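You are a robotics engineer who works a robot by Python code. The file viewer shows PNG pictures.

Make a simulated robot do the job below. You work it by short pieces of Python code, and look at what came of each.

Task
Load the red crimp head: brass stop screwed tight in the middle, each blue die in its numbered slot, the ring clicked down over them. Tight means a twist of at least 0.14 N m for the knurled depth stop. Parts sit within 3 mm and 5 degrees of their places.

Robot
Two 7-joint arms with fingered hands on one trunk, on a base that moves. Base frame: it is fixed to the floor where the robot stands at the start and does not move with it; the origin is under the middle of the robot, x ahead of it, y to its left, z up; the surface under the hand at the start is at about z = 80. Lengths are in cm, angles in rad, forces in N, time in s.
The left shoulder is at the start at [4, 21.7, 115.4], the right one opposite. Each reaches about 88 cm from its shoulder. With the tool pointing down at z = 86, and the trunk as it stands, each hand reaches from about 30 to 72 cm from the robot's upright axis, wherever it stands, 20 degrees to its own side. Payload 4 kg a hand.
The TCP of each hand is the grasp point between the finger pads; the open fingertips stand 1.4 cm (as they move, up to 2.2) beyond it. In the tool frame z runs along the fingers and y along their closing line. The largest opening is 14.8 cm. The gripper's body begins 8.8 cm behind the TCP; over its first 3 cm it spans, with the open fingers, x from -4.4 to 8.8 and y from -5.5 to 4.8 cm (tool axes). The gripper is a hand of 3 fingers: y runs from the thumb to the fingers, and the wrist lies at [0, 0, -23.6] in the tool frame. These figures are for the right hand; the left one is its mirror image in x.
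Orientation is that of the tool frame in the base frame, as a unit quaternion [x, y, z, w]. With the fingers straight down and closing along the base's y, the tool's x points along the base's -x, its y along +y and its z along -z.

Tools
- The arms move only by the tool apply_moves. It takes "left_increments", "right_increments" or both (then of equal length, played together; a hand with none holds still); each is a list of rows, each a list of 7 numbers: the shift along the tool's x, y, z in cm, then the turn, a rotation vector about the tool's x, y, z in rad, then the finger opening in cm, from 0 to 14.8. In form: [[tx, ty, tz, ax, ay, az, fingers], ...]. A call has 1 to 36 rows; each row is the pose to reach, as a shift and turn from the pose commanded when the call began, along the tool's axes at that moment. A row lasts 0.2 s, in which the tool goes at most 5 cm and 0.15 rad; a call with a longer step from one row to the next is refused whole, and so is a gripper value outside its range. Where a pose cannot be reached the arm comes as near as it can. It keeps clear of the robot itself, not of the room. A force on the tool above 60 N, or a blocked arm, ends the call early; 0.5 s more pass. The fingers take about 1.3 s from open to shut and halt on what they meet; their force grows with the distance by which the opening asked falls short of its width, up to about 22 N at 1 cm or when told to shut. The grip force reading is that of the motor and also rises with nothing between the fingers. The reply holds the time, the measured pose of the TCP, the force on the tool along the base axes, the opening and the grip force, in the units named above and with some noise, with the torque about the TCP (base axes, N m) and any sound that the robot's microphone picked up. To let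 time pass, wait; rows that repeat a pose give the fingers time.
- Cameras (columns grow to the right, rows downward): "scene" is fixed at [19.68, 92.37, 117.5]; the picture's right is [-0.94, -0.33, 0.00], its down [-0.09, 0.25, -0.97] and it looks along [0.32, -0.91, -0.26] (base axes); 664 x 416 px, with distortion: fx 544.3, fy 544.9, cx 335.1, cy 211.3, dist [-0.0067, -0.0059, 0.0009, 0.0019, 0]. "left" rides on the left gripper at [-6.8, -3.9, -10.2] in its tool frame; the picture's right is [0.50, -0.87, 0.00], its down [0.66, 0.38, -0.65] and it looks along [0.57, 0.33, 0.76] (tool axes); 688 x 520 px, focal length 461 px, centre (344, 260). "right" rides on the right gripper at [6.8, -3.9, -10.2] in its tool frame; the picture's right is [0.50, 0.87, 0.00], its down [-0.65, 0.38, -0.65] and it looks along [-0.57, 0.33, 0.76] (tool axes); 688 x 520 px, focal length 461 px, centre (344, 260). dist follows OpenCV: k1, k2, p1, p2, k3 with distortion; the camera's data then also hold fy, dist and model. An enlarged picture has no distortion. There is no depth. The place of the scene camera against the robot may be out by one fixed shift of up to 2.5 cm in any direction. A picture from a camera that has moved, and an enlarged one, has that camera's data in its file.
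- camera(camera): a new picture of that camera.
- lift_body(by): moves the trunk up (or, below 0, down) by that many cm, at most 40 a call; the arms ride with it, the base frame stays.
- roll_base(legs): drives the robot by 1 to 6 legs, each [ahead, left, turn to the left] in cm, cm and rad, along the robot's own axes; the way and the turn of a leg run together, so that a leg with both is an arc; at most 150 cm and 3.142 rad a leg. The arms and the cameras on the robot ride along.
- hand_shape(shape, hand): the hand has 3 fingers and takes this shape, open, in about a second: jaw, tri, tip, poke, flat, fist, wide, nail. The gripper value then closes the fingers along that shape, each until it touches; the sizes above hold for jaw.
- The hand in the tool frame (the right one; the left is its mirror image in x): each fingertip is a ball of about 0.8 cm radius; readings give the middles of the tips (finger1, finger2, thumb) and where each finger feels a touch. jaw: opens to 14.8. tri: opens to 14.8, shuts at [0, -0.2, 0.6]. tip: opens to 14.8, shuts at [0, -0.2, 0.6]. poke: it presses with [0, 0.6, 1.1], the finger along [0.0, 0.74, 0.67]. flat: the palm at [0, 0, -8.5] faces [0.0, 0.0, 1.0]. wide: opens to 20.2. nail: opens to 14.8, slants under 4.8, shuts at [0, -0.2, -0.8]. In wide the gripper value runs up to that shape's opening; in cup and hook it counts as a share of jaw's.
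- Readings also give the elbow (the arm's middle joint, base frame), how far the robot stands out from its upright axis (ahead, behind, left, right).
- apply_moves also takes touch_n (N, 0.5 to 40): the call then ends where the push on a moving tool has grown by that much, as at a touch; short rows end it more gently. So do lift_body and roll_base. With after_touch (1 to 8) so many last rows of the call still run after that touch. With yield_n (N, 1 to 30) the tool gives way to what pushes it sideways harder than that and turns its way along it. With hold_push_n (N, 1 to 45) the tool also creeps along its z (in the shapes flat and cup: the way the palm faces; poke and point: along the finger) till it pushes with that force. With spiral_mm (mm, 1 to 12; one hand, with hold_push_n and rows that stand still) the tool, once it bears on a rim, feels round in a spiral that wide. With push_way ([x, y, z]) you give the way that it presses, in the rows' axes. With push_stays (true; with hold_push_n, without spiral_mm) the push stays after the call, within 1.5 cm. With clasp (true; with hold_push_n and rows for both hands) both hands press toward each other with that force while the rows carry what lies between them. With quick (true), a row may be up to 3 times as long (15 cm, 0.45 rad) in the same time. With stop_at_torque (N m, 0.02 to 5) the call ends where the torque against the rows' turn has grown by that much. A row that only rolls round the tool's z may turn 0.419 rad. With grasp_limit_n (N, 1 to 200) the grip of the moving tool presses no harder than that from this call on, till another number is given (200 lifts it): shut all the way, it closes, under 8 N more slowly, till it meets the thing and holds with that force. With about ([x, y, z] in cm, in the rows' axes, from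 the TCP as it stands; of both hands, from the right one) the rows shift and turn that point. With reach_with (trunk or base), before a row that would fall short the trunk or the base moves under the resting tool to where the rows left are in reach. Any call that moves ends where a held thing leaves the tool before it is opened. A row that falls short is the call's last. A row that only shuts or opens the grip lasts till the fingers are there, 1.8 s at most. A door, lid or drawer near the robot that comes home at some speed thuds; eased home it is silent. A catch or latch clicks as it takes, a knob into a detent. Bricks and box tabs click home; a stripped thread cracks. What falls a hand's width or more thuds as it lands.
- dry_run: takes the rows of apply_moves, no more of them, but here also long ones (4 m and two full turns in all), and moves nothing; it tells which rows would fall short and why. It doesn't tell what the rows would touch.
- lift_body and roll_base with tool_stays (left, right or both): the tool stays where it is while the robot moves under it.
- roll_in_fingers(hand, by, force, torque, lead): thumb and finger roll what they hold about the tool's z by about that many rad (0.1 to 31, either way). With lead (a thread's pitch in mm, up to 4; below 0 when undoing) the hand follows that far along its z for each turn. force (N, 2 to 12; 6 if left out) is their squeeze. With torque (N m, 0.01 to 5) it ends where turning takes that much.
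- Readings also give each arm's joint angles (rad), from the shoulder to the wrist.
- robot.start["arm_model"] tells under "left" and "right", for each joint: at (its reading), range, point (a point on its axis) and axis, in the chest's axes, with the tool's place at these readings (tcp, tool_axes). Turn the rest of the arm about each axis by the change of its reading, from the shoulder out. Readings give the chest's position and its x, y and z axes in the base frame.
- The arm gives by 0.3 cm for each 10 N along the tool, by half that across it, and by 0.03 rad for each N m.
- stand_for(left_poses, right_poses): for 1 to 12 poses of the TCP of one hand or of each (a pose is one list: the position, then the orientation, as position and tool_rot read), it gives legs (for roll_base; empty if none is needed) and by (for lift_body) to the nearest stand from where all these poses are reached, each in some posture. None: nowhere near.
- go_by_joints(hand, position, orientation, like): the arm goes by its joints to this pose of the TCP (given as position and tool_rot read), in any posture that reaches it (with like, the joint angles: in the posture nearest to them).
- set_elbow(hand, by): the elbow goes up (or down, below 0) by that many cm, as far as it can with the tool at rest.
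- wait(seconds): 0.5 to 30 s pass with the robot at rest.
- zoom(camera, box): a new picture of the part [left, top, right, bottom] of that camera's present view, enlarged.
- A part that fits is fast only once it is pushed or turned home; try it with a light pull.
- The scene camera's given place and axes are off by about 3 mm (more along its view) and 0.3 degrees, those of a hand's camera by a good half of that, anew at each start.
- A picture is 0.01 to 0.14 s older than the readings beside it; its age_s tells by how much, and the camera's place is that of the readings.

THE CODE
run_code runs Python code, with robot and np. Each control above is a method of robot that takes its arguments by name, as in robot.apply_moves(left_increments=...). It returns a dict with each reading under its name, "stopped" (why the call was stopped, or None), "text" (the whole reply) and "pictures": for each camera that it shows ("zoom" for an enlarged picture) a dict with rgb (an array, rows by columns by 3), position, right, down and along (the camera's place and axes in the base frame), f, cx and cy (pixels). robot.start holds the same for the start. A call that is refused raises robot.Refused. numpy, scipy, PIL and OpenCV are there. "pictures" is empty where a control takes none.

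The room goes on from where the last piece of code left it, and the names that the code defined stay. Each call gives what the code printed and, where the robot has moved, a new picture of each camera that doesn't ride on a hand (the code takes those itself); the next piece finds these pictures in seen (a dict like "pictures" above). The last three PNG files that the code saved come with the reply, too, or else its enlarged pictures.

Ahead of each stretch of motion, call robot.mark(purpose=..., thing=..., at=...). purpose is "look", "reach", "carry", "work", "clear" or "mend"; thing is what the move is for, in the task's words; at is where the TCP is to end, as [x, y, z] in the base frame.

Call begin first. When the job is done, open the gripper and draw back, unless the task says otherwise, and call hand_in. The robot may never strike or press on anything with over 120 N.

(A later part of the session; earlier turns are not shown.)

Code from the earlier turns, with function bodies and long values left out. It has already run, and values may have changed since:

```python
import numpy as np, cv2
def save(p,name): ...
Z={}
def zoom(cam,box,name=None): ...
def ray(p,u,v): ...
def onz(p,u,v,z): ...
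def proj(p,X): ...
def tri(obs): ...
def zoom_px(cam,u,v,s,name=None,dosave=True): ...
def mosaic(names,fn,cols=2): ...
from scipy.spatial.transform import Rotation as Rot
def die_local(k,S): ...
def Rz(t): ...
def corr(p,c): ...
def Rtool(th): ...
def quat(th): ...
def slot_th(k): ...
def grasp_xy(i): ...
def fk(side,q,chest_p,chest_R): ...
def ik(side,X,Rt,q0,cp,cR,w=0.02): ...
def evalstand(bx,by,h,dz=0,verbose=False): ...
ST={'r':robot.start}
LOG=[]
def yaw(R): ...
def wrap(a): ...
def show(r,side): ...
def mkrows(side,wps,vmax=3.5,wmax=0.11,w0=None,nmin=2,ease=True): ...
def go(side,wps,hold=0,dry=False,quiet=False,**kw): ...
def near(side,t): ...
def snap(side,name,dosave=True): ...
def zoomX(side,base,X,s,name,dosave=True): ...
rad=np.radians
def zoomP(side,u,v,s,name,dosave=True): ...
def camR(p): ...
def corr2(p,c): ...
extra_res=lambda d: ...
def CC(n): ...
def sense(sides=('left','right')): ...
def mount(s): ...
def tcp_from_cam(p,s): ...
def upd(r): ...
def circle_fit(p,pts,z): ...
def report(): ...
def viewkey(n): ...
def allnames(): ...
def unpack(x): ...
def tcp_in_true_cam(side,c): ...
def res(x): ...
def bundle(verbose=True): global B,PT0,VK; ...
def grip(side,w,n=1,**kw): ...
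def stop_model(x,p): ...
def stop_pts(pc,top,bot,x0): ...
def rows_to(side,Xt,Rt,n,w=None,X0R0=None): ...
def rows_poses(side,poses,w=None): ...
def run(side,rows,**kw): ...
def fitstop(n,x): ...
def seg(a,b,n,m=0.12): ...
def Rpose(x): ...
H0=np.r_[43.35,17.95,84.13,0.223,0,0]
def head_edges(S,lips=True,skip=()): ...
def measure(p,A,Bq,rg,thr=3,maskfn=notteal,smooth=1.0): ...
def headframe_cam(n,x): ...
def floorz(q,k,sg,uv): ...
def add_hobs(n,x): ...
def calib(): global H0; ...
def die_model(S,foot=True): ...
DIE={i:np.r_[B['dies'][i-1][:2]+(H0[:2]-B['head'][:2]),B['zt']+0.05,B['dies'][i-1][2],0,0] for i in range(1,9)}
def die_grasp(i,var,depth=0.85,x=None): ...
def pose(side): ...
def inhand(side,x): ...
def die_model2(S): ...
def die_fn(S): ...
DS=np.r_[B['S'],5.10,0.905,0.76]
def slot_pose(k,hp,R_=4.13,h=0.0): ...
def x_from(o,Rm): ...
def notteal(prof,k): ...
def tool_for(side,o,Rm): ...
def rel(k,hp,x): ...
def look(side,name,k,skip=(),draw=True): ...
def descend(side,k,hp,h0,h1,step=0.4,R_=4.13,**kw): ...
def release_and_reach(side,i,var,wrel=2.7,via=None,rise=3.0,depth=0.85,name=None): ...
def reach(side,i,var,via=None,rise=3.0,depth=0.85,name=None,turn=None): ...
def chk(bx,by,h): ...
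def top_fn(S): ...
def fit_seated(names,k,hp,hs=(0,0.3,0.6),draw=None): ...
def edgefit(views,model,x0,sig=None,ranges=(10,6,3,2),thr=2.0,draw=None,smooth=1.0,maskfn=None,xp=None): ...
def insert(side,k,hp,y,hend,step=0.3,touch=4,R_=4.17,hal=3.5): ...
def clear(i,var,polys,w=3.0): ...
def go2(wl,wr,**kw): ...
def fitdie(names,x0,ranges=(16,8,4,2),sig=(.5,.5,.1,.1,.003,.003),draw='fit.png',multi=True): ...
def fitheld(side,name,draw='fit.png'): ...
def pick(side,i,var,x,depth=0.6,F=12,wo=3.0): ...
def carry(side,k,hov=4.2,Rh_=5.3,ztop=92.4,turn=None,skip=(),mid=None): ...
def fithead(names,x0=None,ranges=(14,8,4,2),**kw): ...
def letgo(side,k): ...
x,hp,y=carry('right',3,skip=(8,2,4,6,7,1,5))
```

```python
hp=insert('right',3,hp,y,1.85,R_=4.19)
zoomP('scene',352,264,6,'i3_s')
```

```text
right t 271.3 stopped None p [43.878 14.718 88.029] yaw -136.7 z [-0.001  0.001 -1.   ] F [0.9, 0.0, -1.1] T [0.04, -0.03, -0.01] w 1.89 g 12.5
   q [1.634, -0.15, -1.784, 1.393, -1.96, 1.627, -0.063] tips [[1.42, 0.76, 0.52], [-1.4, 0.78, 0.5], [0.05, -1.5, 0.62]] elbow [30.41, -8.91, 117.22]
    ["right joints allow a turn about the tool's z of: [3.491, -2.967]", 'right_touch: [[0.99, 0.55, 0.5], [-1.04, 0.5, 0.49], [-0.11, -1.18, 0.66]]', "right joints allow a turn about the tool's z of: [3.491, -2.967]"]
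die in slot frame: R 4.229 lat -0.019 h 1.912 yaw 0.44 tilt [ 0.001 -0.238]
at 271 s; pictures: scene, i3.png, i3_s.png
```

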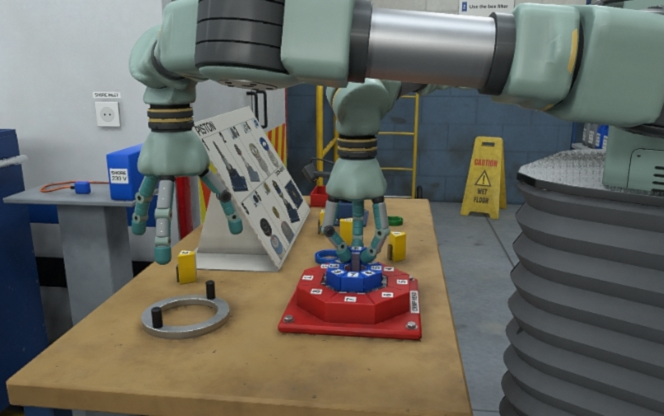

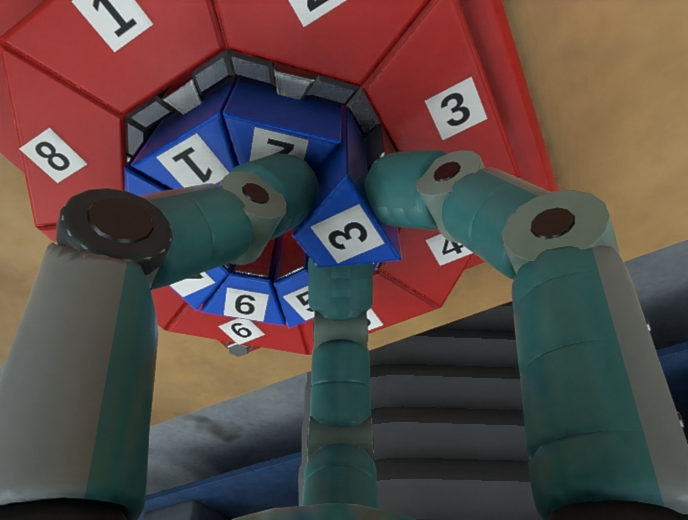

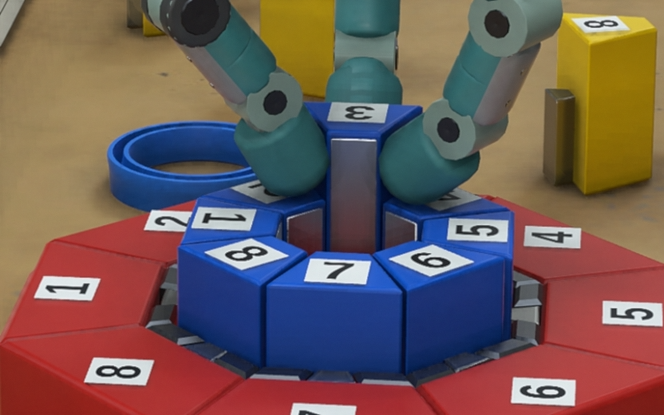

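```python
y=letgo('right',3)
snap('left','ring1',False); zoomP('left',345,100,2.3,'ring1_z',False)
def ring_model(x,p,arcs=None):
    # x: centre of the top face, tilt x,y, Ro, Ri, thickness
    Rm=Rot.from_rotvec([x[3],x[4],0]).as_matrix(); c=x[:3]; a=np.linspace(0,2*np.pi,72,endpoint=False)
    def pts(e): 
        u=np.c_[np.cos(a+e),np.sin(a+e),a*0]
        return np.vstack([u*x[5],u*x[6],u*x[5]-[0,0,x[7]],u*x[6]-[0,0,x[7]]])@Rm.T+c
    A=pts(0); u=np.c_[np.cos(a),np.sin(a),a*0]; v=p['position']-A; v/=np.linalg.norm(v,axis=1)[:,None]
    vis=np.r_[np.ones(144,bool),(v[144:216]*u).sum(1)>0.15,(v[216:]*u).sum(1)<-0.15]
    return A,pts(0.002),vis
xr=np.r_[65.6,30.15,80.9,0,0,6.4,4.7,1.05]
c1=circle_fit(CC('ring1'),[(213,60),(478,60),(345,197),(240,140),(450,140)],80.9); c2=circle_fit(CC('ring1'),[(248,72),(443,72),(345,171),(275,138),(415,140)],80.9); print(c1,c2)
xr[:2]=c1[:2]; xr[5]=c1[2]; xr[6]=c2[2]
xr,k,m=edgefit([CC('ring1_z')],ring_model,xr,sig=[.3,.3,.02,.002,.002,.2,.2,.2],ranges=(8,4,2),draw='fit2.png',thr=3); print(xr,k,m)
for n in ['r_ring','s_ring']:
    y0=xr.copy()
    if n=='s_ring': y0[:3]+=[-0.15,-0.03,-0.05]
    y_,k,m=edgefit([CC(n)],ring_model,y0,sig=[.3,.3,.1,.002,.002,.1,.1,.2],ranges=(8,4,2),thr=3,draw='fit3.png'); print(n,y_,k,m)
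```

```text
right t 272.1 stopped None p [43.858 14.709 88.06 ] yaw -136.7 z [-0.001  0.001 -1.   ] F [-0.1, 0.1, -0.3] T [-0.03, 0.01, 0.0] w 2.43 g 0.0
   q [1.634, -0.148, -1.784, 1.395, -1.96, 1.627, -0.063] tips [[1.68, 1.02, 0.46], [-1.6, 1.0, 0.6], [0.07, -2.01, 0.65]] elbow [30.41, -8.91, 117.22]
    ["right joints allow a turn about the tool's z of: [3.491, -2.967]", "right joints allow a turn about the tool's z of: [3.491, -2.967]"]
3 34 0.17 die in slot frame: R 4.164 lat 0.034 h 0.068 yaw 0.28 tilt [0.366 0.122]
[65.467 30.372  6.259] [65.464 30.332  4.65 ]
[65.478 30.392 80.9   -0.     0.001  6.296  4.715  1.102] 139 0.13897745920295565
r_ring [65.685 30.109 80.886  0.001 -0.001  6.303  4.648  1.286] 195 0.5221135077358857
s_ring [65.454 30.263 80.872 -0.001 -0.001  6.303  4.578  1.207] 176 0.3560958713256558
at 272 s; pictures: scene, j3_s.png, fit2.png, fit3.png
```

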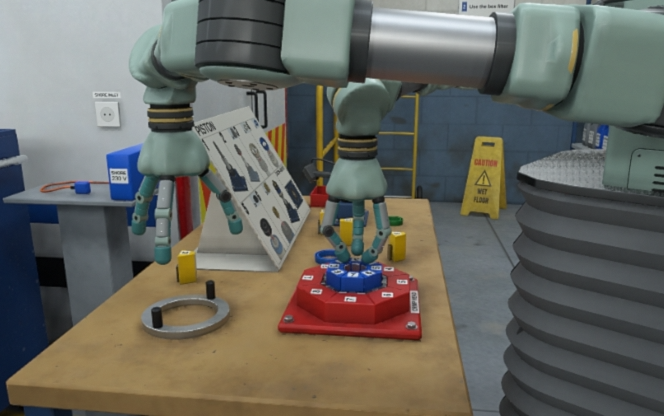

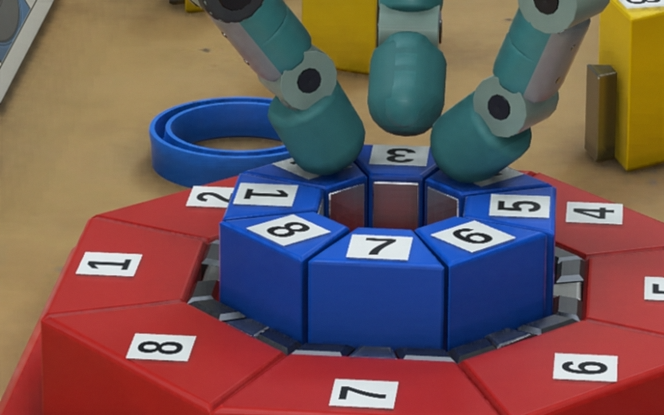

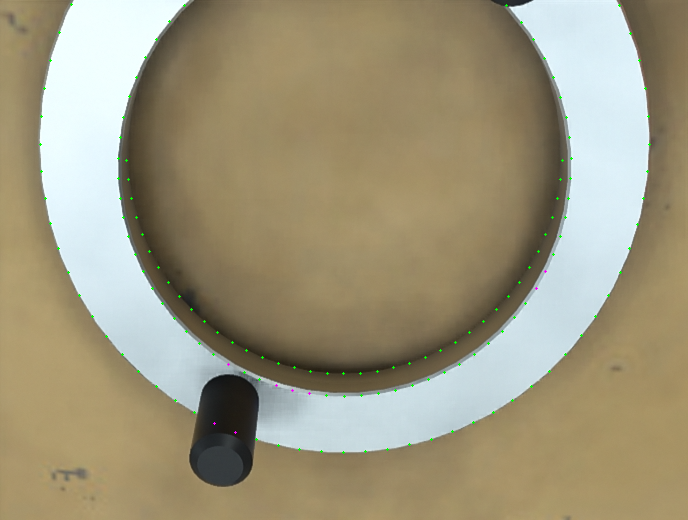

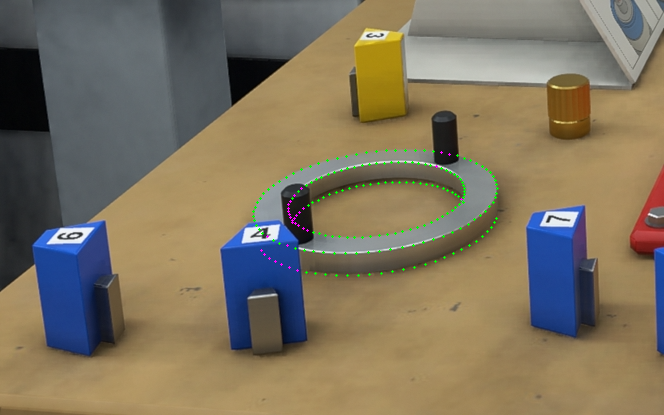

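```python
RING=xr.copy()
robot.mark(purpose='reach',thing='ring',at=[65.5,30.35,81.25])
X,R=pose('left'); th=yaw(R); Xr,Rr=pose('right'); t0=yaw(Rr); t1=t0+wrap(rad(165)-t0)
go2([([65.5,30.35,83.6],rad(50.6),13.9)],
    [(Xr+[0,0,3],t0,2.6),([42,4,99],t0+0.55*(t1-t0),7),([39,-7,106],t1,14.8)],wmax=0.135,vmax=3)
snap('left','ring2'); snap('right','rv0',False)
zoomX('right','rv0',H0[:3]+[0,0,1],3.2,'rv0_z')
xr,k,m=edgefit([CC('ring2')],ring_model,RING,sig=[.3,.3,.1,.002,.002,.02,.02,.05],ranges=(10,6,4,2),draw='fit2.png',thr=3,maskfn=notteal); print(xr,k,m)
```

```text
left t 275.7 stopped None p [65.599 30.14  83.496] yaw 50.7 z [ 0.004 -0.003 -1.   ] F [-0.1, -0.3, 0.1] T [0.02, 0.03, -0.01] w 13.89 g 0.0
   q [1.529, 0.735, -1.798, 1.164, -1.965, 1.571, -1.948] tips [[-6.68, 3.89, 0.66], [6.71, 3.89, 0.6], [0.06, -7.76, 0.6]] elbow [43.58, 47.32, 113.62]
    ["left joints allow a turn about the tool's z of: [1.047, -5.236]", "right joints allow a turn about the tool's z of: [2.967, -3.491]", "left joints allow a turn about the tool's z of: [1.047, -5.236]"]
right t 275.7 stopped None p [ 38.949  -6.855 106.016] yaw 165.0 z [-0.005  0.002 -1.   ] F [-0.5, -0.6, 0.0] T [0.01, -0.01, 0.0] w 14.76 g 0.0
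   q [1.937, 0.428, -1.641, 1.726, -1.868, 1.958, 0.567] tips [[7.09, 4.1, 0.58], [-7.08, 4.16, 0.61], [-0.03, -8.17, 0.57]] elbow [19.94, -27.72, 127.89]
    ["left joints allow a turn about the tool's z of: [1.047, -5.236]", "right joints allow a turn about the tool's z of: [2.967, -3.491]", "right joints allow a turn about the tool's z of: [2.967, -3.491]"]
[65.561 30.252 80.89  -0.001  0.001  6.316  4.69   1.017] 168 0.2803166593437865
at 276 s; pictures: scene, ring2.png, rv0_z.png, fit2.png
```

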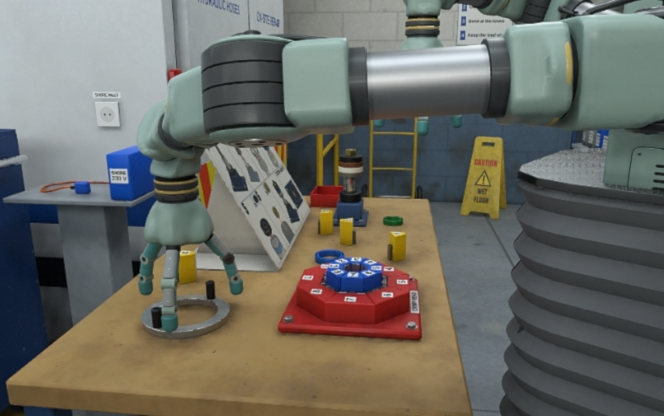

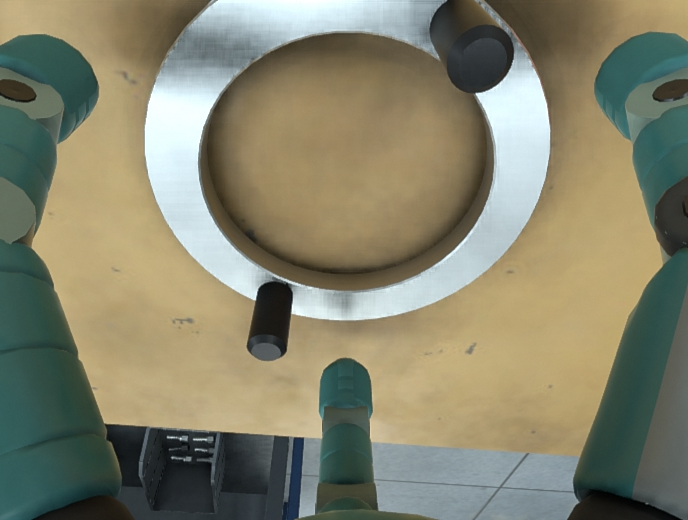

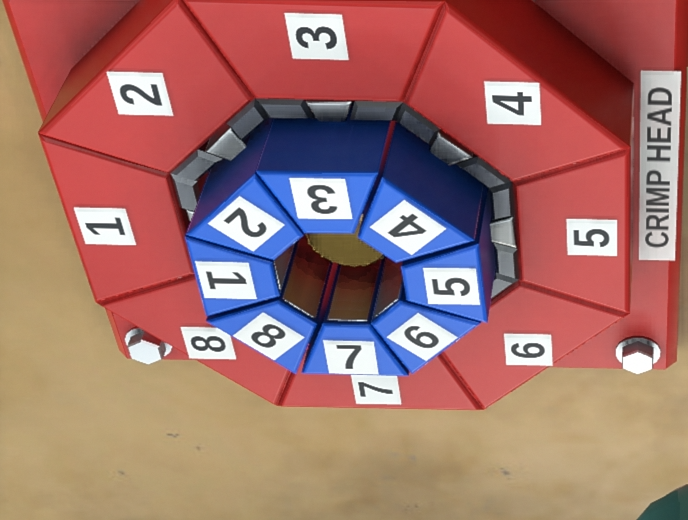

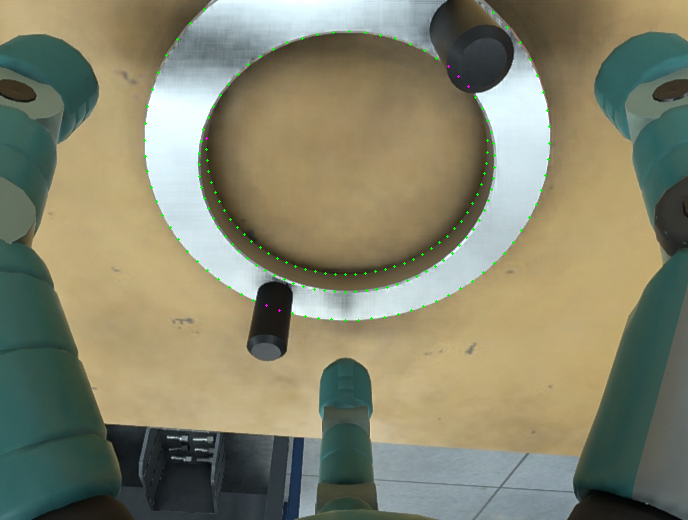

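```python
hp,k,m=fithead(['rv0_z'],H0,ranges=(14,8,4,2),lips=False); print(hp,k,m)
def label_fn(S):
    A,Bq,N1,N2,ft=die_model2(S); sel=np.zeros(len(A),bool); sel[-24:]=True
    def model(x,p):
        Rm=Rpose(x); return A@Rm.T+x[:3],Bq@Rm.T+x[:3],sel
    return model
def all_dies(names,hp):
    for k in range(1,9):
        x0=x_from(*slot_pose(k,hp,4.15,0.08))
        x,n,m=edgefit([CC(a) for a in names],label_fn(DS),x0,sig=(.2,.2,.05,.05,.003,.003),ranges=(6,3,2))
        print(k,n,round(m,2),end=' '); rel(k,hp,x)
all_dies(['rv0_z'],hp)
RING=xr.copy()
X,R=pose('left'); Rt=Rtool(yaw(R))
zs=[82.8,82.2,81.8,81.6,81.45,81.3,81.15,81.0,80.85]
r=run('left',rows_poses('left',[([xr[0],xr[1],z],Rt,13.6) for z in zs]),touch_n=3)
```

```text
[43.323 17.906 84.262  0.222  0.    -0.001] 127 0.06547626114901489
1 24 0.03 die in slot frame: R 4.075 lat 0.033 h 0.082 yaw -0.19 tilt [ 0.007 -0.005]
2 24 0.03 die in slot frame: R 4.051 lat 0.003 h 0.084 yaw 0.53 tilt [ 0.004 -0.006]
3 24 0.08 die in slot frame: R 4.164 lat 0.027 h 0.082 yaw 0.60 tilt [-0.004  0.017]
4 24 0.03 die in slot frame: R 4.074 lat -0.008 h 0.086 yaw 0.13 tilt [0.003 0.004]
5 24 0.07 die in slot frame: R 4.196 lat -0.060 h 0.086 yaw 0.74 tilt [0.    0.006]
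6 24 0.04 die in slot frame: R 4.111 lat -0.022 h 0.082 yaw 1.31 tilt [-0.004 -0.006]
7 24 0.09 die in slot frame: R 4.174 lat 0.007 h 0.079 yaw -0.17 tilt [-0.006  0.014]
8 24 0.04 die in slot frame: R 4.250 lat 0.049 h 0.090 yaw -0.05 tilt [-0.006 -0.003]
left t 278.1 stopped stopped in row 9 (left hand): the force on the tool changed by as much as was asked; the commanded pose now lies on the row's line, as far along as the tool got p [65.553 30.277 81.327] yaw 50.7 z [-0.    -0.003 -1.   ] F [-0.7, 0.3, 0.6] T [0.03, -0.02, 0.0] w 13.48 g 0.0
   q [1.485, 0.726, -1.791, 1.14, -1.962, 1.531, -1.943] tips [[-6.61, 3.81, 0.66], [6.52, 3.74, 0.66], [0.0, -7.6, 0.51]] elbow [43.63, 46.93, 112.92]
    ["left joints allow a turn about the tool's z of: [1.047, -5.236]", "stopped in row 9 (left hand): the force on the tool changed by as much as was asked; the commanded pose now lies on the row's line, as far along as the tool got", 'left_touch: [-, [6.63, 3.77, 1.26], -]', "left joints allow a turn about the tool's z of: [1.047, -5.236]"]
at 278 s; pictures: scene
```

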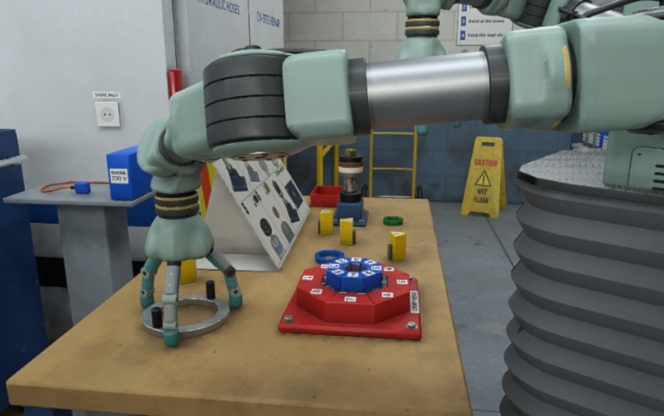

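```python
r=run('left',[[0,0,0,0,0,0,0]]*4,grasp_limit_n=18,hold_push_n=3)
snap('left','ring3'); zoomP('scene',188,305,5,'ring3_s')
```

```text
left t 280.2 stopped None p [65.621 30.431 81.417] yaw 50.8 z [ 0.     0.002 -1.   ] F [0.7, 1.0, 3.1] T [-0.11, -0.04, -0.03] w 11.8 g 18.0
   q [1.489, 0.723, -1.794, 1.134, -1.962, 1.534, -1.946] tips [[-5.76, 3.33, 0.67], [5.71, 3.34, 0.62], [0.09, -6.85, 0.79]] elbow [43.6, 46.41, 113.15]
    ["left joints allow a turn about the tool's z of: [1.047, -5.236]", 'left_mean force: [0.87, 0.22, 3.25]', 'left_touch: [[-5.31, 3.14, 0.64], [5.32, 2.96, 0.58], [0.05, -6.48, 0.55]]', "left joints allow a turn about the tool's z of: [1.047, -5.236]"]
at 280 s; pictures: scene, ring3.png, ring3_s.png
```

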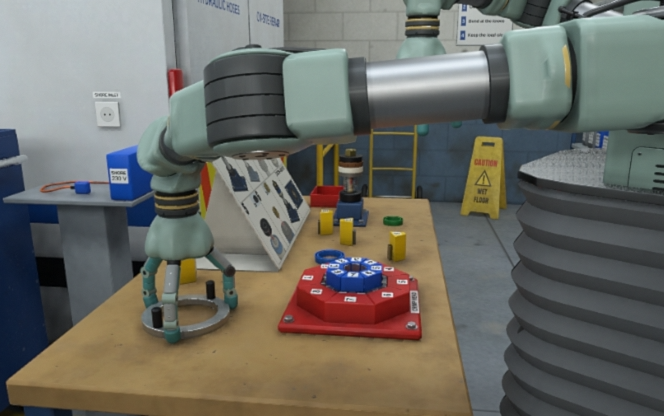

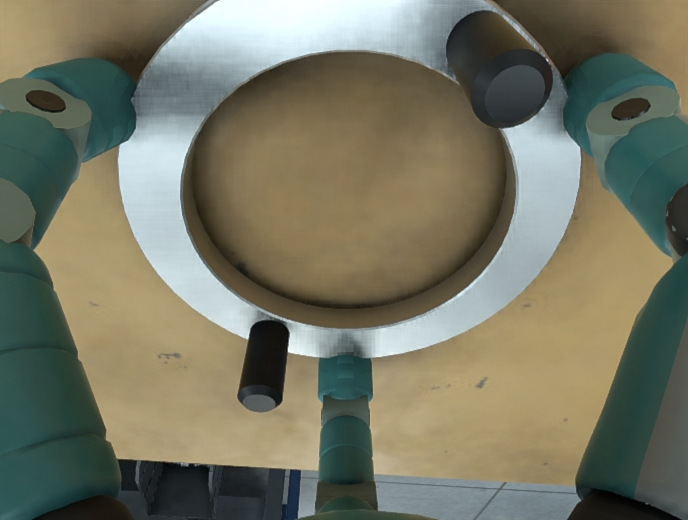

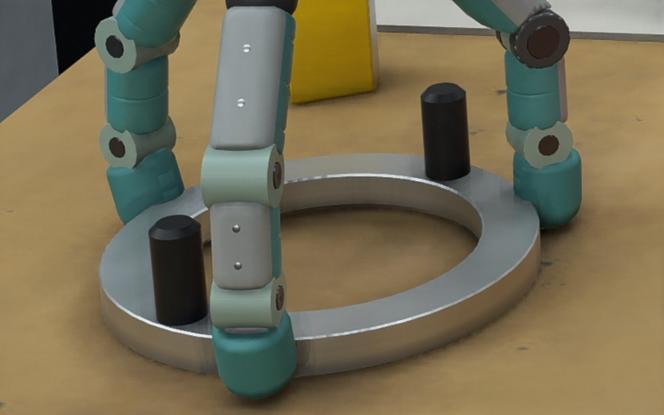

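```python
robot.mark(purpose='carry',thing='ring',at=[43.4,17.95,85.9])
def fitring(name,x0,draw='fit2.png',views=None):
    xr,k,m=edgefit([CC(n) for n in (views or [name])],ring_model,x0,sig=[.4,.4,.3,.03,.03,.003,.003,.01],ranges=(12,8,4,2),draw=draw,thr=3,maskfn=notteal)
    return xr,k,m
X,R=pose('left')
RING[:5]=[X[0],X[1]-0.1,80.95,0,0]
x0,k,m=fitring('ring3',RING); print(x0,k,m,R.T@(x0[:3]-X))
RH=(R.T@(x0[:3]-X),R.T@Rot.from_rotvec([x0[3],x0[4],0]).as_matrix()[:,2])
r=run('left',[[0,0,-0.3,0,0,0,0],[0,0,-0.7,0,0,0,0],[0,0,-1.2,0,0,0,0]])
snap('left','ring4',False); X,R=pose('left')
x1,k,m=fitring('ring4',np.r_[X+R@RH[0],0,0,RING[5:]]); print(x1,k,m,R.T@(x1[:3]-X))
zoomP('scene',188,305,5,'ring4_s')
```

```text
[65.605 30.402 80.898 -0.001  0.004  6.317  4.689  1.016] 163 0.3243358407879008 [-0.006 -0.034  0.519]
left t 281.8 stopped None p [65.456 30.274 82.435] yaw 50.8 z [-0.003  0.    -1.   ] F [-0.2, 0.4, -1.9] T [0.0, -0.04, -0.03] w 11.81 g 18.1
   q [1.511, 0.728, -1.799, 1.15, -1.962, 1.555, -1.948] tips [[-5.63, 3.27, 0.63], [5.71, 3.34, 0.62], [0.09, -6.85, 0.79]] elbow [43.57, 47.03, 113.83]
    ["left joints allow a turn about the tool's z of: [1.047, -5.236]", 'left_touch: [[-5.23, 2.95, 0.65], [5.34, 3.05, 0.62], [0.09, -6.39, 0.5]]', "left joints allow a turn about the tool's z of: [1.047, -5.236]"]
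[65.388 30.233 81.882 -0.002  0.004  6.317  4.689  1.021] 163 0.38893682832987164 [ 0.026 -0.073  0.553]
at 282 s; pictures: scene, fit2.png, ring4_s.png
```

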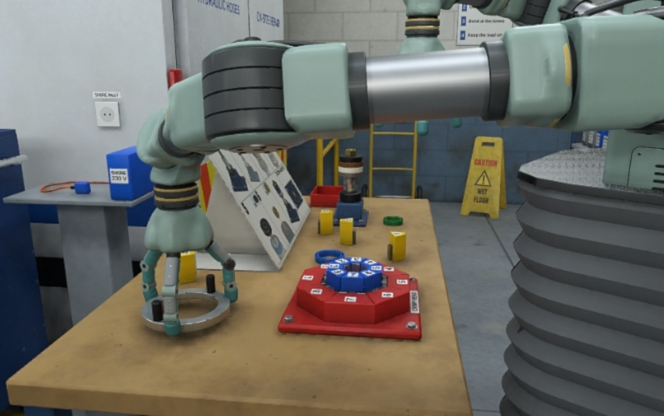

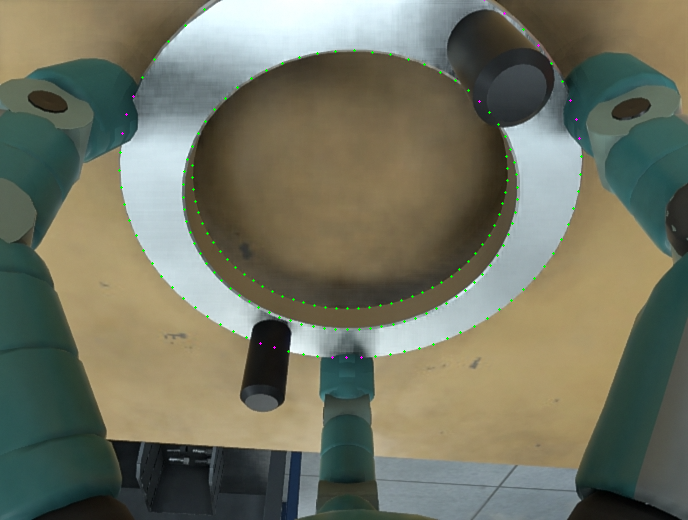

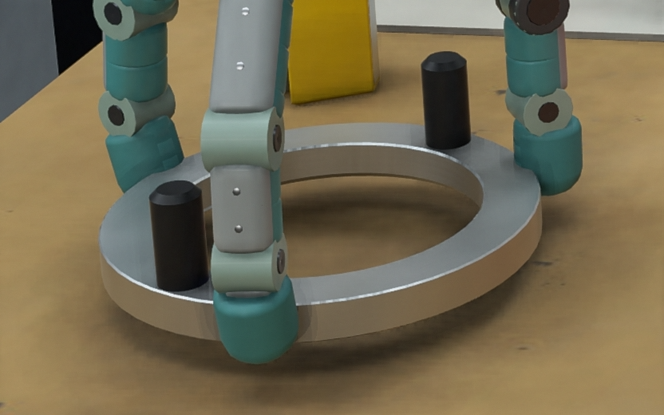

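```python
X,R=pose('left'); th=yaw(R); RH=(R.T@(x1[:3]-X),R.T@Rot.from_rotvec([x1[3],x1[4],0]).as_matrix()[:,2])
t1=th+rad(22.2)
go('left',[(X+[-0.3,-0.2,3],th,0),([60,27.2,89.3],th+rad(5),0),([47,20,89.6],th+rad(20),0),([43.4,17.97,88.55],t1,0)],vmax=2.2)
snap('left','k1'); zoomP('left',345,200,1.4,'k1_h',False)
def ringlook(n):
    X,R=pose('left')
    hp,k,m=fithead([n,n+'_h'],H0,ranges=(10,6,3,2),lips=False,draw='fit.png'); print('head',hp,k,m)
    x1,k,m=fitring(n,np.r_[X+R@RH[0],0,0,RING[5:]],views=[n,n+'_h']); print('ring',x1,k,m,R.T@(x1[:3]-X))
    print('ring - head',x1[:3]-hp[:3],np.degrees(x1[3:5]-hp[4:6])); return hp,x1
hp,x1=ringlook('k1')
```

```text
left t 285.9 stopped None p [43.399 17.909 88.575] yaw 72.9 z [ 0.001  0.002 -1.   ] F [-0.7, -0.2, -1.7] T [0.01, 0.03, -0.02] w 11.83 g 17.9
   q [1.574, 0.7, -1.696, 2.07, -2.18, 1.763, -0.695] tips [[-5.72, 3.19, 0.62], [5.79, 3.22, 0.58], [0.09, -6.85, 0.79]] elbow [43.63, 45.79, 115.78]
    ["left joints allow a turn about the tool's z of: [2.443, -4.189]", 'left_touch: [[-5.3, 3.04, 0.56], [5.46, 2.88, 0.58], [0.09, -6.4, 0.49]]', "left joints allow a turn about the tool's z of: [2.443, -4.189]"]
head [43.39  18.022 84.335  0.221 -0.    -0.001] 77 0.12277798194471666
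ring [43.348 17.821 88.014 -0.002  0.006  6.317  4.69   1.019] 312 0.38495592488339503 [ 0.023 -0.101  0.562]
ring - head [-0.042 -0.201  3.679] [-0.139  0.401]
at 286 s; pictures: scene, k1.png, fit.png, fit2.png
```

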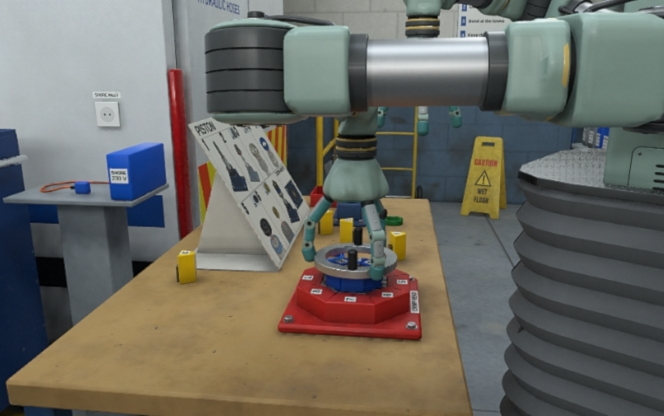

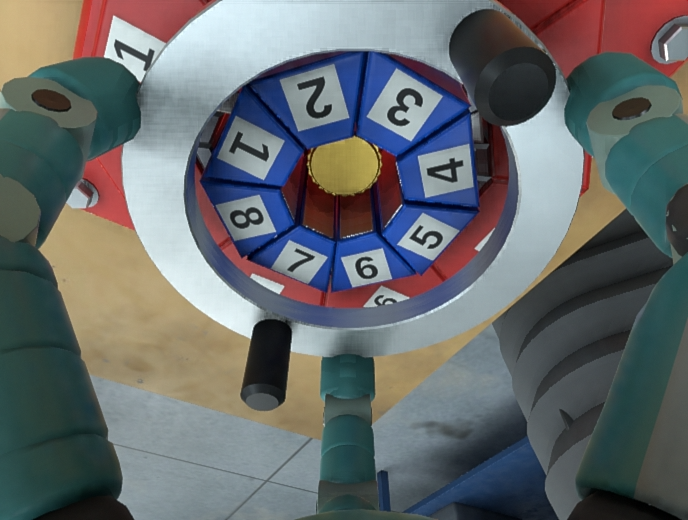

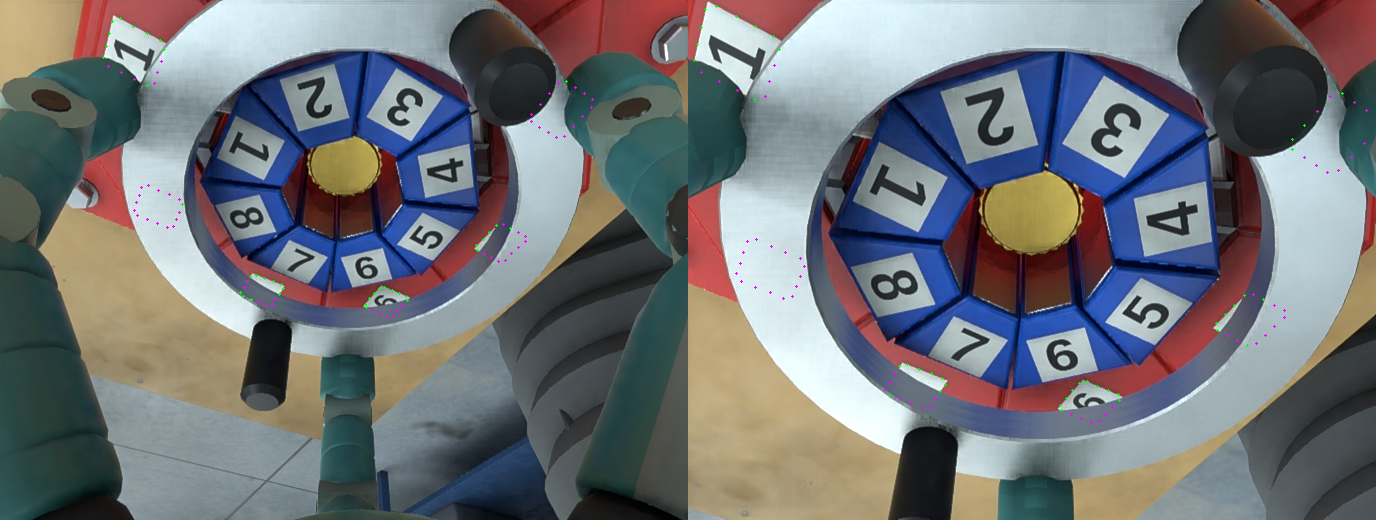

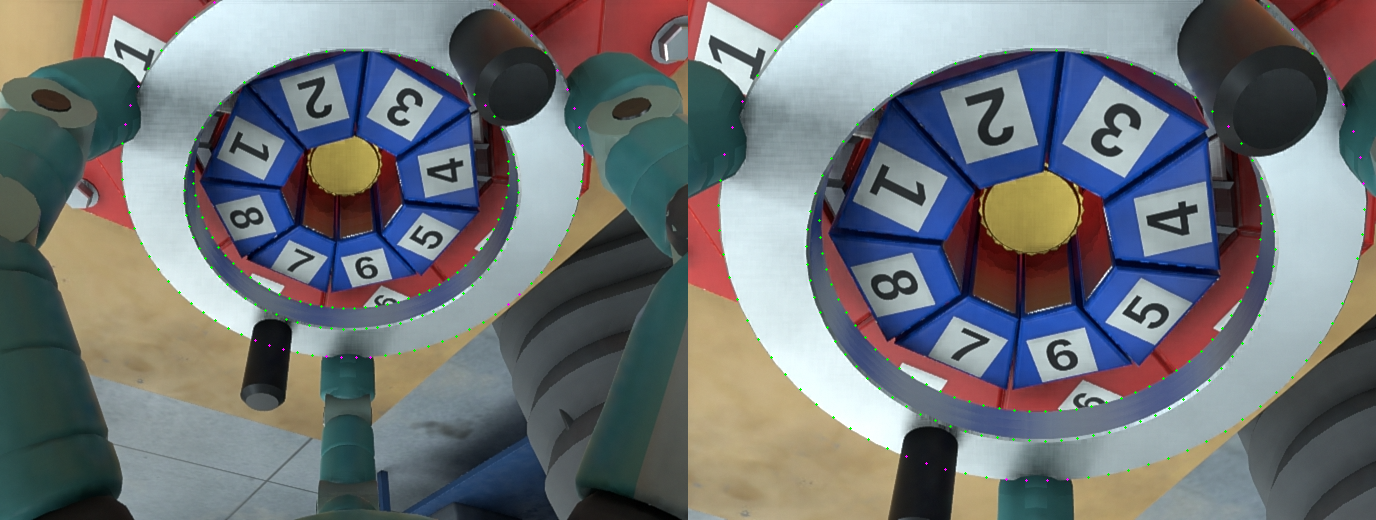

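```python
all_dies(['k1_h'],hp)
snap('right','rv1',False); zoomX('right','rv1',H0[:3]+[0,0,2],3.0,'rv1_z',False)
hpr,k,m=fithead(['rv1_z'],np.r_[43.323,17.906,84.262,0.222,0,0],ranges=(6,4,2),lips=False); print(hpr,k,m)
xr,k,m=fitring('rv1_z',np.r_[x1[:3]-hp[:3]+hpr[:3],0,0,RING[5:]]); print(xr[:3]-hpr[:3],np.degrees(xr[3:5]),k,m)
dd={1:(4.075,.033),2:(4.051,.003),3:(4.164,.027),4:(4.074,-.008),5:(4.196,-.06),6:(4.111,-.022),7:(4.174,.007),8:(4.25,.049)}
C=np.array([(Rz(0.222-(k-1)*np.pi/4)@[a,b+s*1.64,0])[:2] for k,(a,b) in dd.items() for s in (1,-1)])
print(cv2.minEnclosingCircle((C*100).astype(np.float32)))
```

```text
1 24 0.06 die in slot frame: R 4.078 lat 0.022 h 0.074 yaw -0.19 tilt [-0.004 -0.007]
2 24 0.06 die in slot frame: R 4.062 lat -0.003 h 0.069 yaw 0.65 tilt [-0.002 -0.013]
3 24 0.05 die in slot frame: R 4.183 lat 0.029 h 0.070 yaw 0.75 tilt [ 0.002 -0.001]
4 24 0.03 die in slot frame: R 4.090 lat 0.001 h 0.078 yaw 0.18 tilt [ 0.002 -0.004]
5 24 0.05 die in slot frame: R 4.201 lat -0.053 h 0.085 yaw 0.84 tilt [0.003 0.003]
6 24 0.05 die in slot frame: R 4.109 lat -0.007 h 0.085 yaw 1.37 tilt [-0.001 -0.017]
7 24 0.06 die in slot frame: R 4.169 lat 0.012 h 0.074 yaw -0.48 tilt [0.003 0.018]
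8 24 0.04 die in slot frame: R 4.246 lat 0.048 h 0.080 yaw 0.01 tilt [-0.001  0.013]
[43.329 17.903 84.274  0.222 -0.    -0.001] 90 0.09470949138863108
[-0.017 -0.042  3.555] [ 0.18  -0.112] 158 0.5636953071535389
((0.4320664405822754, 4.958133220672607), 452.3790283203125)
at 286 s; pictures: fit2.png
```

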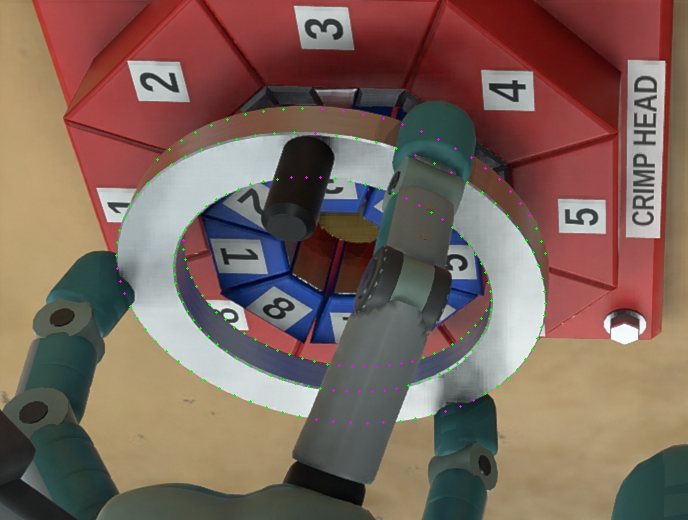

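```python
X,R=pose('left'); d=np.array([0.03,0.235,0]); Rt=Rot.from_rotvec([0.001,-0.003,0]).as_matrix()@R
dz=[0.1,0.25,0.4,0.55,0.7,0.9,1.15,1.4,1.65,1.9,2.1,2.3,2.45,2.6,2.75]
ps=[(X+d*(0.6 if i==0 else 1)-[0,0,z],Rt) for i,z in enumerate(dz)]
r=run('left',rows_poses('left',ps),touch_n=5)
snap('left','k2'); zoomP('left',345,200,1.4,'k2_h',False); zoomP('scene',352,275,5,'k2_s')
def dieshead_fn():
    A,Bq,N1,N2,ft=die_model2(DS); A=A[-24:];Bq=Bq[-24:]; PA=[];PB=[]
    yw={1:-.19,2:.6,3:.7,4:.15,5:.8,6:1.35,7:-.3,8:0}
    for k,(a,b) in dd.items():
        Rk=Rz(-(k-1)*np.pi/4); Rd=Rk@Rz(np.pi+rad(yw[k])); o=Rk@[a,b,-3.05]
        PA.append(A@Rd.T+o);PB.append(Bq@Rd.T+o)
    PA=np.vstack(PA);PB=np.vstack(PB)
    def model(x,p):
        Rm=Rpose(x); return PA@Rm.T+x[:3],PB@Rm.T+x[:3],np.ones(len(PA),bool)
    return model
def ringlook(n):
    X,R=pose('left')
    hp,k,m=edgefit([CC(n+'_h')],dieshead_fn(),H0,sig=[.5,.5,.5,.02,.002,.002],ranges=(12,8,4,2)); print('head',hp,k,m)
    x1,k,m=fitring(n,np.r_[X+R@RH[0],0,0,RING[5:]],views=[n,n+'_h'],draw=None); print('ring',x1,k,m,R.T@(x1[:3]-X))
    print('ring - head',x1[:3]-hp[:3],np.degrees(x1[3:5]-hp[4:6])); return hp,x1
hp,x1=ringlook('k2')
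```

```text
left t 289.7 stopped stopped in row 15 (left hand): the force on the tool changed by as much as was asked; the commanded pose now lies on the row's line, as far along as the tool got p [43.39  18.258 85.927] yaw 72.8 z [-0.     0.003 -1.   ] F [-2.1, -0.2, -3.4] T [0.02, 0.02, 0.01] w 11.82 g 18.1
   q [1.524, 0.703, -1.719, 2.059, -2.22, 1.723, -0.684] tips [[-5.72, 3.19, 0.62], [5.82, 3.11, 0.63], [0.02, -7.05, 0.52]] elbow [44.07, 45.86, 114.45]
    ["left joints allow a turn about the tool's z of: [2.443, -4.189]", 'heard: snap', "stopped in row 15 (left hand): the force on the tool changed by as much as was asked; the commanded pose now lies on the row's line, as far along as the tool got", 'left_touch: [[-5.32, 2.9, 0.61], [5.44, 2.74, 0.54], [0.17, -6.5, 0.4]]', "left joints allow a turn about the tool's z of: [2.443, -4.189]"]
head [43.315 18.008 84.304  0.22   0.     0.   ] 192 0.1589121909107584
ring [43.302 18.036 85.405 -0.001  0.001  6.315  4.692  1.022] 249 0.5177377797643997 [ 0.018 -0.24   0.521]
ring - head [-0.012  0.027  1.101] [-0.069  0.019]
at 290 s; pictures: scene, k2.png, k2_s.png
```

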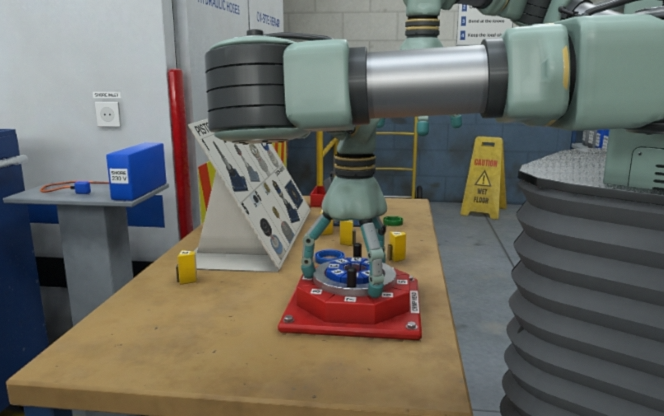

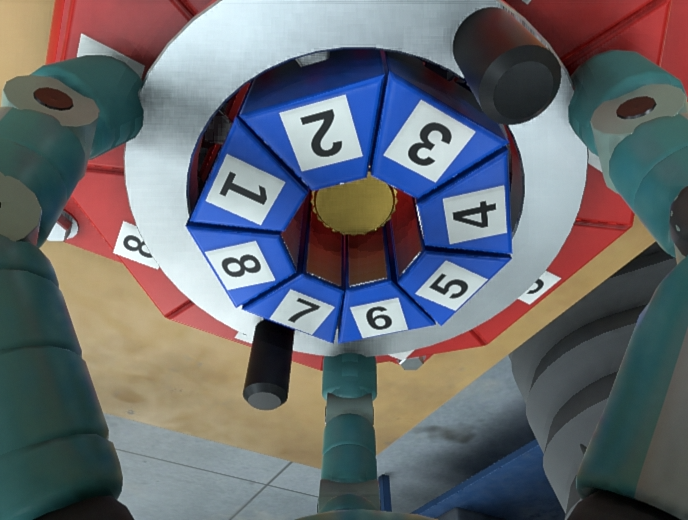

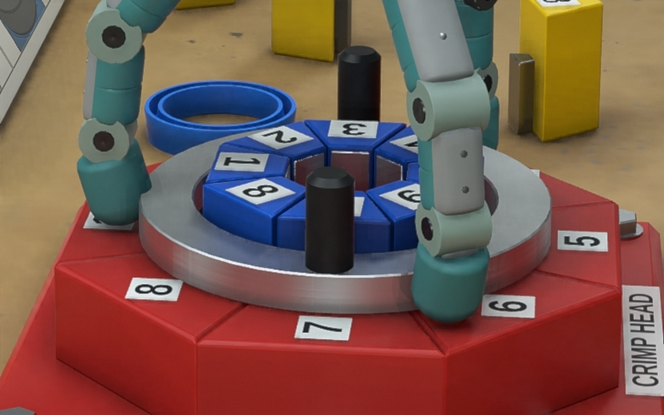

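```python
X,R=pose('left')
robot.mark(purpose='work',thing='ring',at=[float(a) for a in X+[0,0,0.2]])
r=run('left',[[0,0,-0.05*k,0,0,0,0] for k in range(1,6)],touch_n=3)
snap('left','k3',False); zoomP('left',345,200,1.4,'k3_h',False)
hp,x1=ringlook('k3')
```

```text
left t 291.1 stopped stopped in row 4 (left hand): the force on the tool changed by as much as was asked; the commanded pose now lies on the row's line, as far along as the tool got p [43.402 18.266 85.936] yaw 72.8 z [ 0.     0.004 -1.   ] F [-1.3, 1.1, -2.1] T [0.08, 0.0, -0.01] w 11.81 g 18.2
   q [1.524, 0.703, -1.719, 2.059, -2.22, 1.723, -0.684] tips [[-5.71, 3.06, 0.56], [5.82, 3.11, 0.63], [0.02, -7.05, 0.52]] elbow [44.07, 45.86, 114.45]
    ["left joints allow a turn about the tool's z of: [2.443, -4.189]", "stopped in row 4 (left hand): the force on the tool changed by as much as was asked; the commanded pose now lies on the row's line, as far along as the tool got", 'left_touch: [[-5.29, 2.92, 0.61], [5.37, 2.79, 0.59], [0.11, -6.57, 0.41]]', "left joints allow a turn about the tool's z of: [2.443, -4.189]"]
head [43.317 18.001 84.306  0.22   0.001  0.001] 192 0.15651262391071677
ring [43.305 18.028 85.403 -0.001  0.002  6.315  4.692  1.024] 250 0.5710841330678718 [ 0.021 -0.258  0.532]
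ring - head [-0.012  0.027  1.097] [-0.081  0.06 ]
at 291 s; pictures: scene, 461_zoom.png
```

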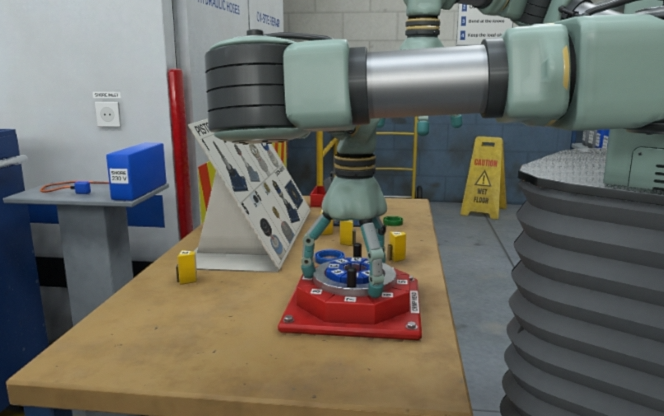

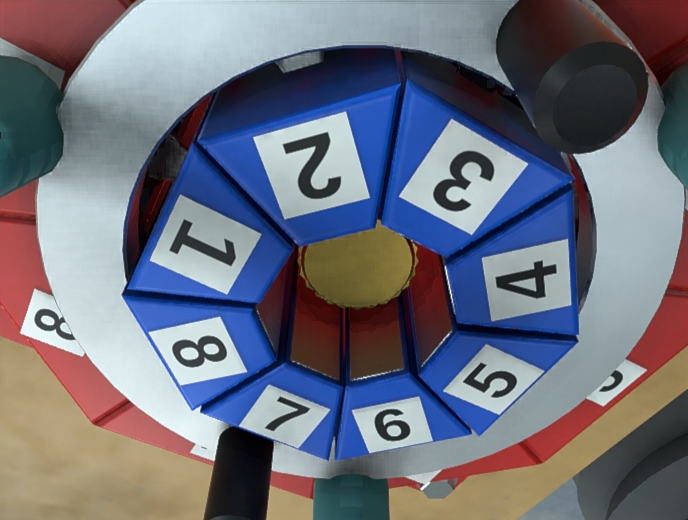

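```python
X,R=pose('left'); th=yaw(R)
robot.mark(purpose='clear',thing='ring',at=[45,30,106])
run('left',[[0,0,0,0,0,0,13.8]])
go('left',[(X+[0,0,2],th,14.8),(X+[0,0.6,7],th,14.8),([45,30,106],th,14.8)],vmax=3)
snap('right','fin',False); zoomX('right','fin',H0[:3]+[0,0,1.5],3.0,'fin_z',True)
hpr,k,m=fithead(['fin_z'],np.r_[43.323,17.906,84.262,0.222,0,0],ranges=(8,4,2),lips=False); print(hpr,k,m)
all_dies(['fin_z'],hpr)
xr,k,m=fitring('fin_z',np.r_[hpr[:3]+[0,0,1.1],0,0,RING[5:]],draw=None); print('ring',xr[:3]-hpr[:3],np.degrees(xr[3:5]),k,m)
zoomP('scene',350,280,4.5,'fin_s'); zoomP('scene',290,245,2.3,'fin_s2')
print([l for t in LOG for l in t.split('\n') if 'heard' in l])
```

```text
left t 292.4 stopped None p [43.407 18.216 86.002] yaw 72.7 z [ 0.002  0.001 -1.   ] F [-0.7, 0.3, -0.4] T [-0.01, 0.0, -0.02] w 13.81 g 0.0
   q [1.524, 0.707, -1.719, 2.061, -2.22, 1.721, -0.684] tips [[-6.67, 3.9, 0.56], [6.72, 3.79, 0.62], [-0.05, -7.72, 0.64]] elbow [43.66, 46.07, 114.22]
    ["left joints allow a turn about the tool's z of: [2.443, -4.189]", 'left_mean force: [-0.3, 0.51, -1.11]', "left joints allow a turn about the tool's z of: [2.443, -4.189]"]
left t 294.8 stopped None p [ 45.078  30.071 106.07 ] yaw 72.7 z [ 0.    -0.001 -1.   ] F [0.5, -0.3, -0.9] T [-0.03, 0.02, 0.03] w 14.75 g 0.1
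   q [2.026, 1.011, -1.679, 2.068, -1.946, 2.098, -1.173] tips [[-7.04, 4.13, 0.68], [7.04, 4.1, 0.59], [-0.03, -8.24, 0.62]] elbow [37.23, 56.79, 125.35]
    ["left joints allow a turn about the tool's z of: [1.92, -4.538]", "left joints allow a turn about the tool's z of: [1.92, -4.538]"]
[43.33  17.893 84.273  0.222  0.001 -0.001] 104 0.08761929604562943
1 24 0.07 die in slot frame: R 4.075 lat 0.031 h 0.083 yaw -0.14 tilt [ 0.005 -0.005]
2 24 0.03 die in slot frame: R 4.050 lat 0.001 h 0.084 yaw 0.55 tilt [ 0.004 -0.004]
3 19 0.09 die in slot frame: R 4.163 lat 0.035 h 0.083 yaw 0.99 tilt [0.006 0.016]
4 24 0.05 die in slot frame: R 4.075 lat -0.006 h 0.086 yaw 0.14 tilt [0.004 0.008]
5 24 0.06 die in slot frame: R 4.195 lat -0.056 h 0.086 yaw 0.83 tilt [-0.001  0.008]
6 24 0.12 die in slot frame: R 4.100 lat -0.026 h 0.077 yaw 1.05 tilt [-0.003  0.012]
7 24 0.08 die in slot frame: R 4.175 lat 0.002 h 0.084 yaw -0.74 tilt [ 0.008 -0.011]
8 24 0.13 die in slot frame: R 4.230 lat 0.052 h 0.083 yaw -0.04 tilt [-0.003  0.036]
ring [0.016 0.214 0.97 ] [-0.021 -0.074] 158 0.4226468463316846
['heard: snap']
at 295 s; pictures: scene, fin_z.png, fin_s.png, fin_s2.png
```

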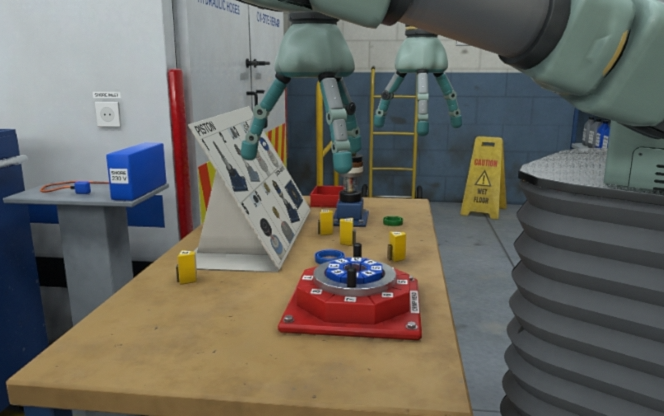

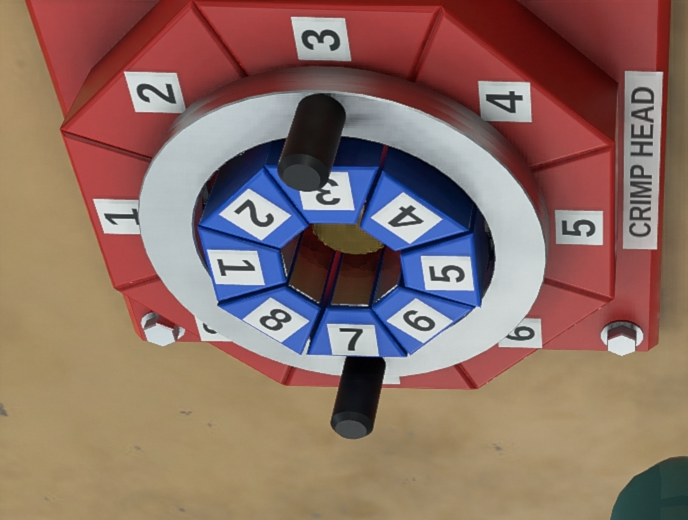

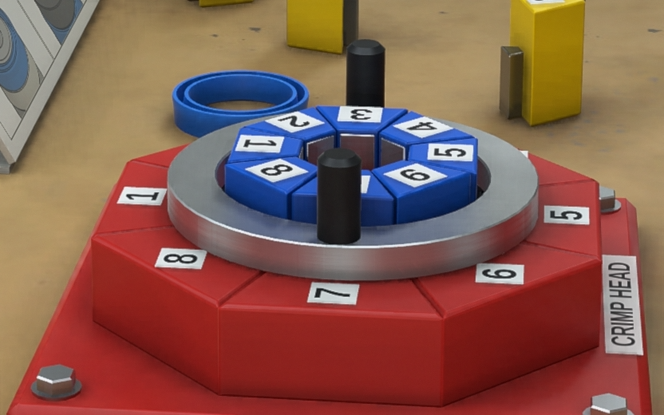

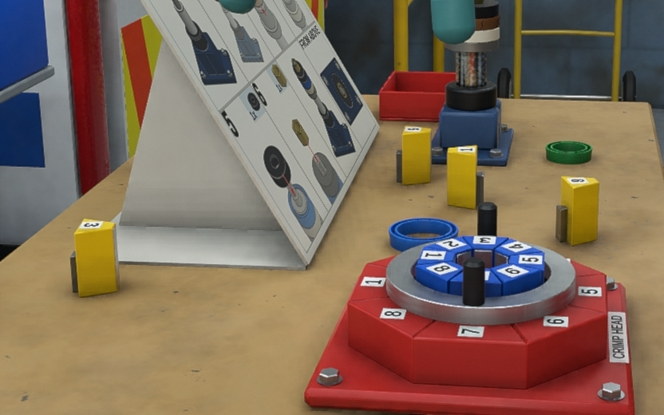

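```python
old=Z['s_far']; new=zoom('scene',[305,195,430,275]); Z['s_far2']=new
mosaic(['s_far','s_far2'],'cmp.png')
```

```text
at 295 s; pictures: cmp.png
```

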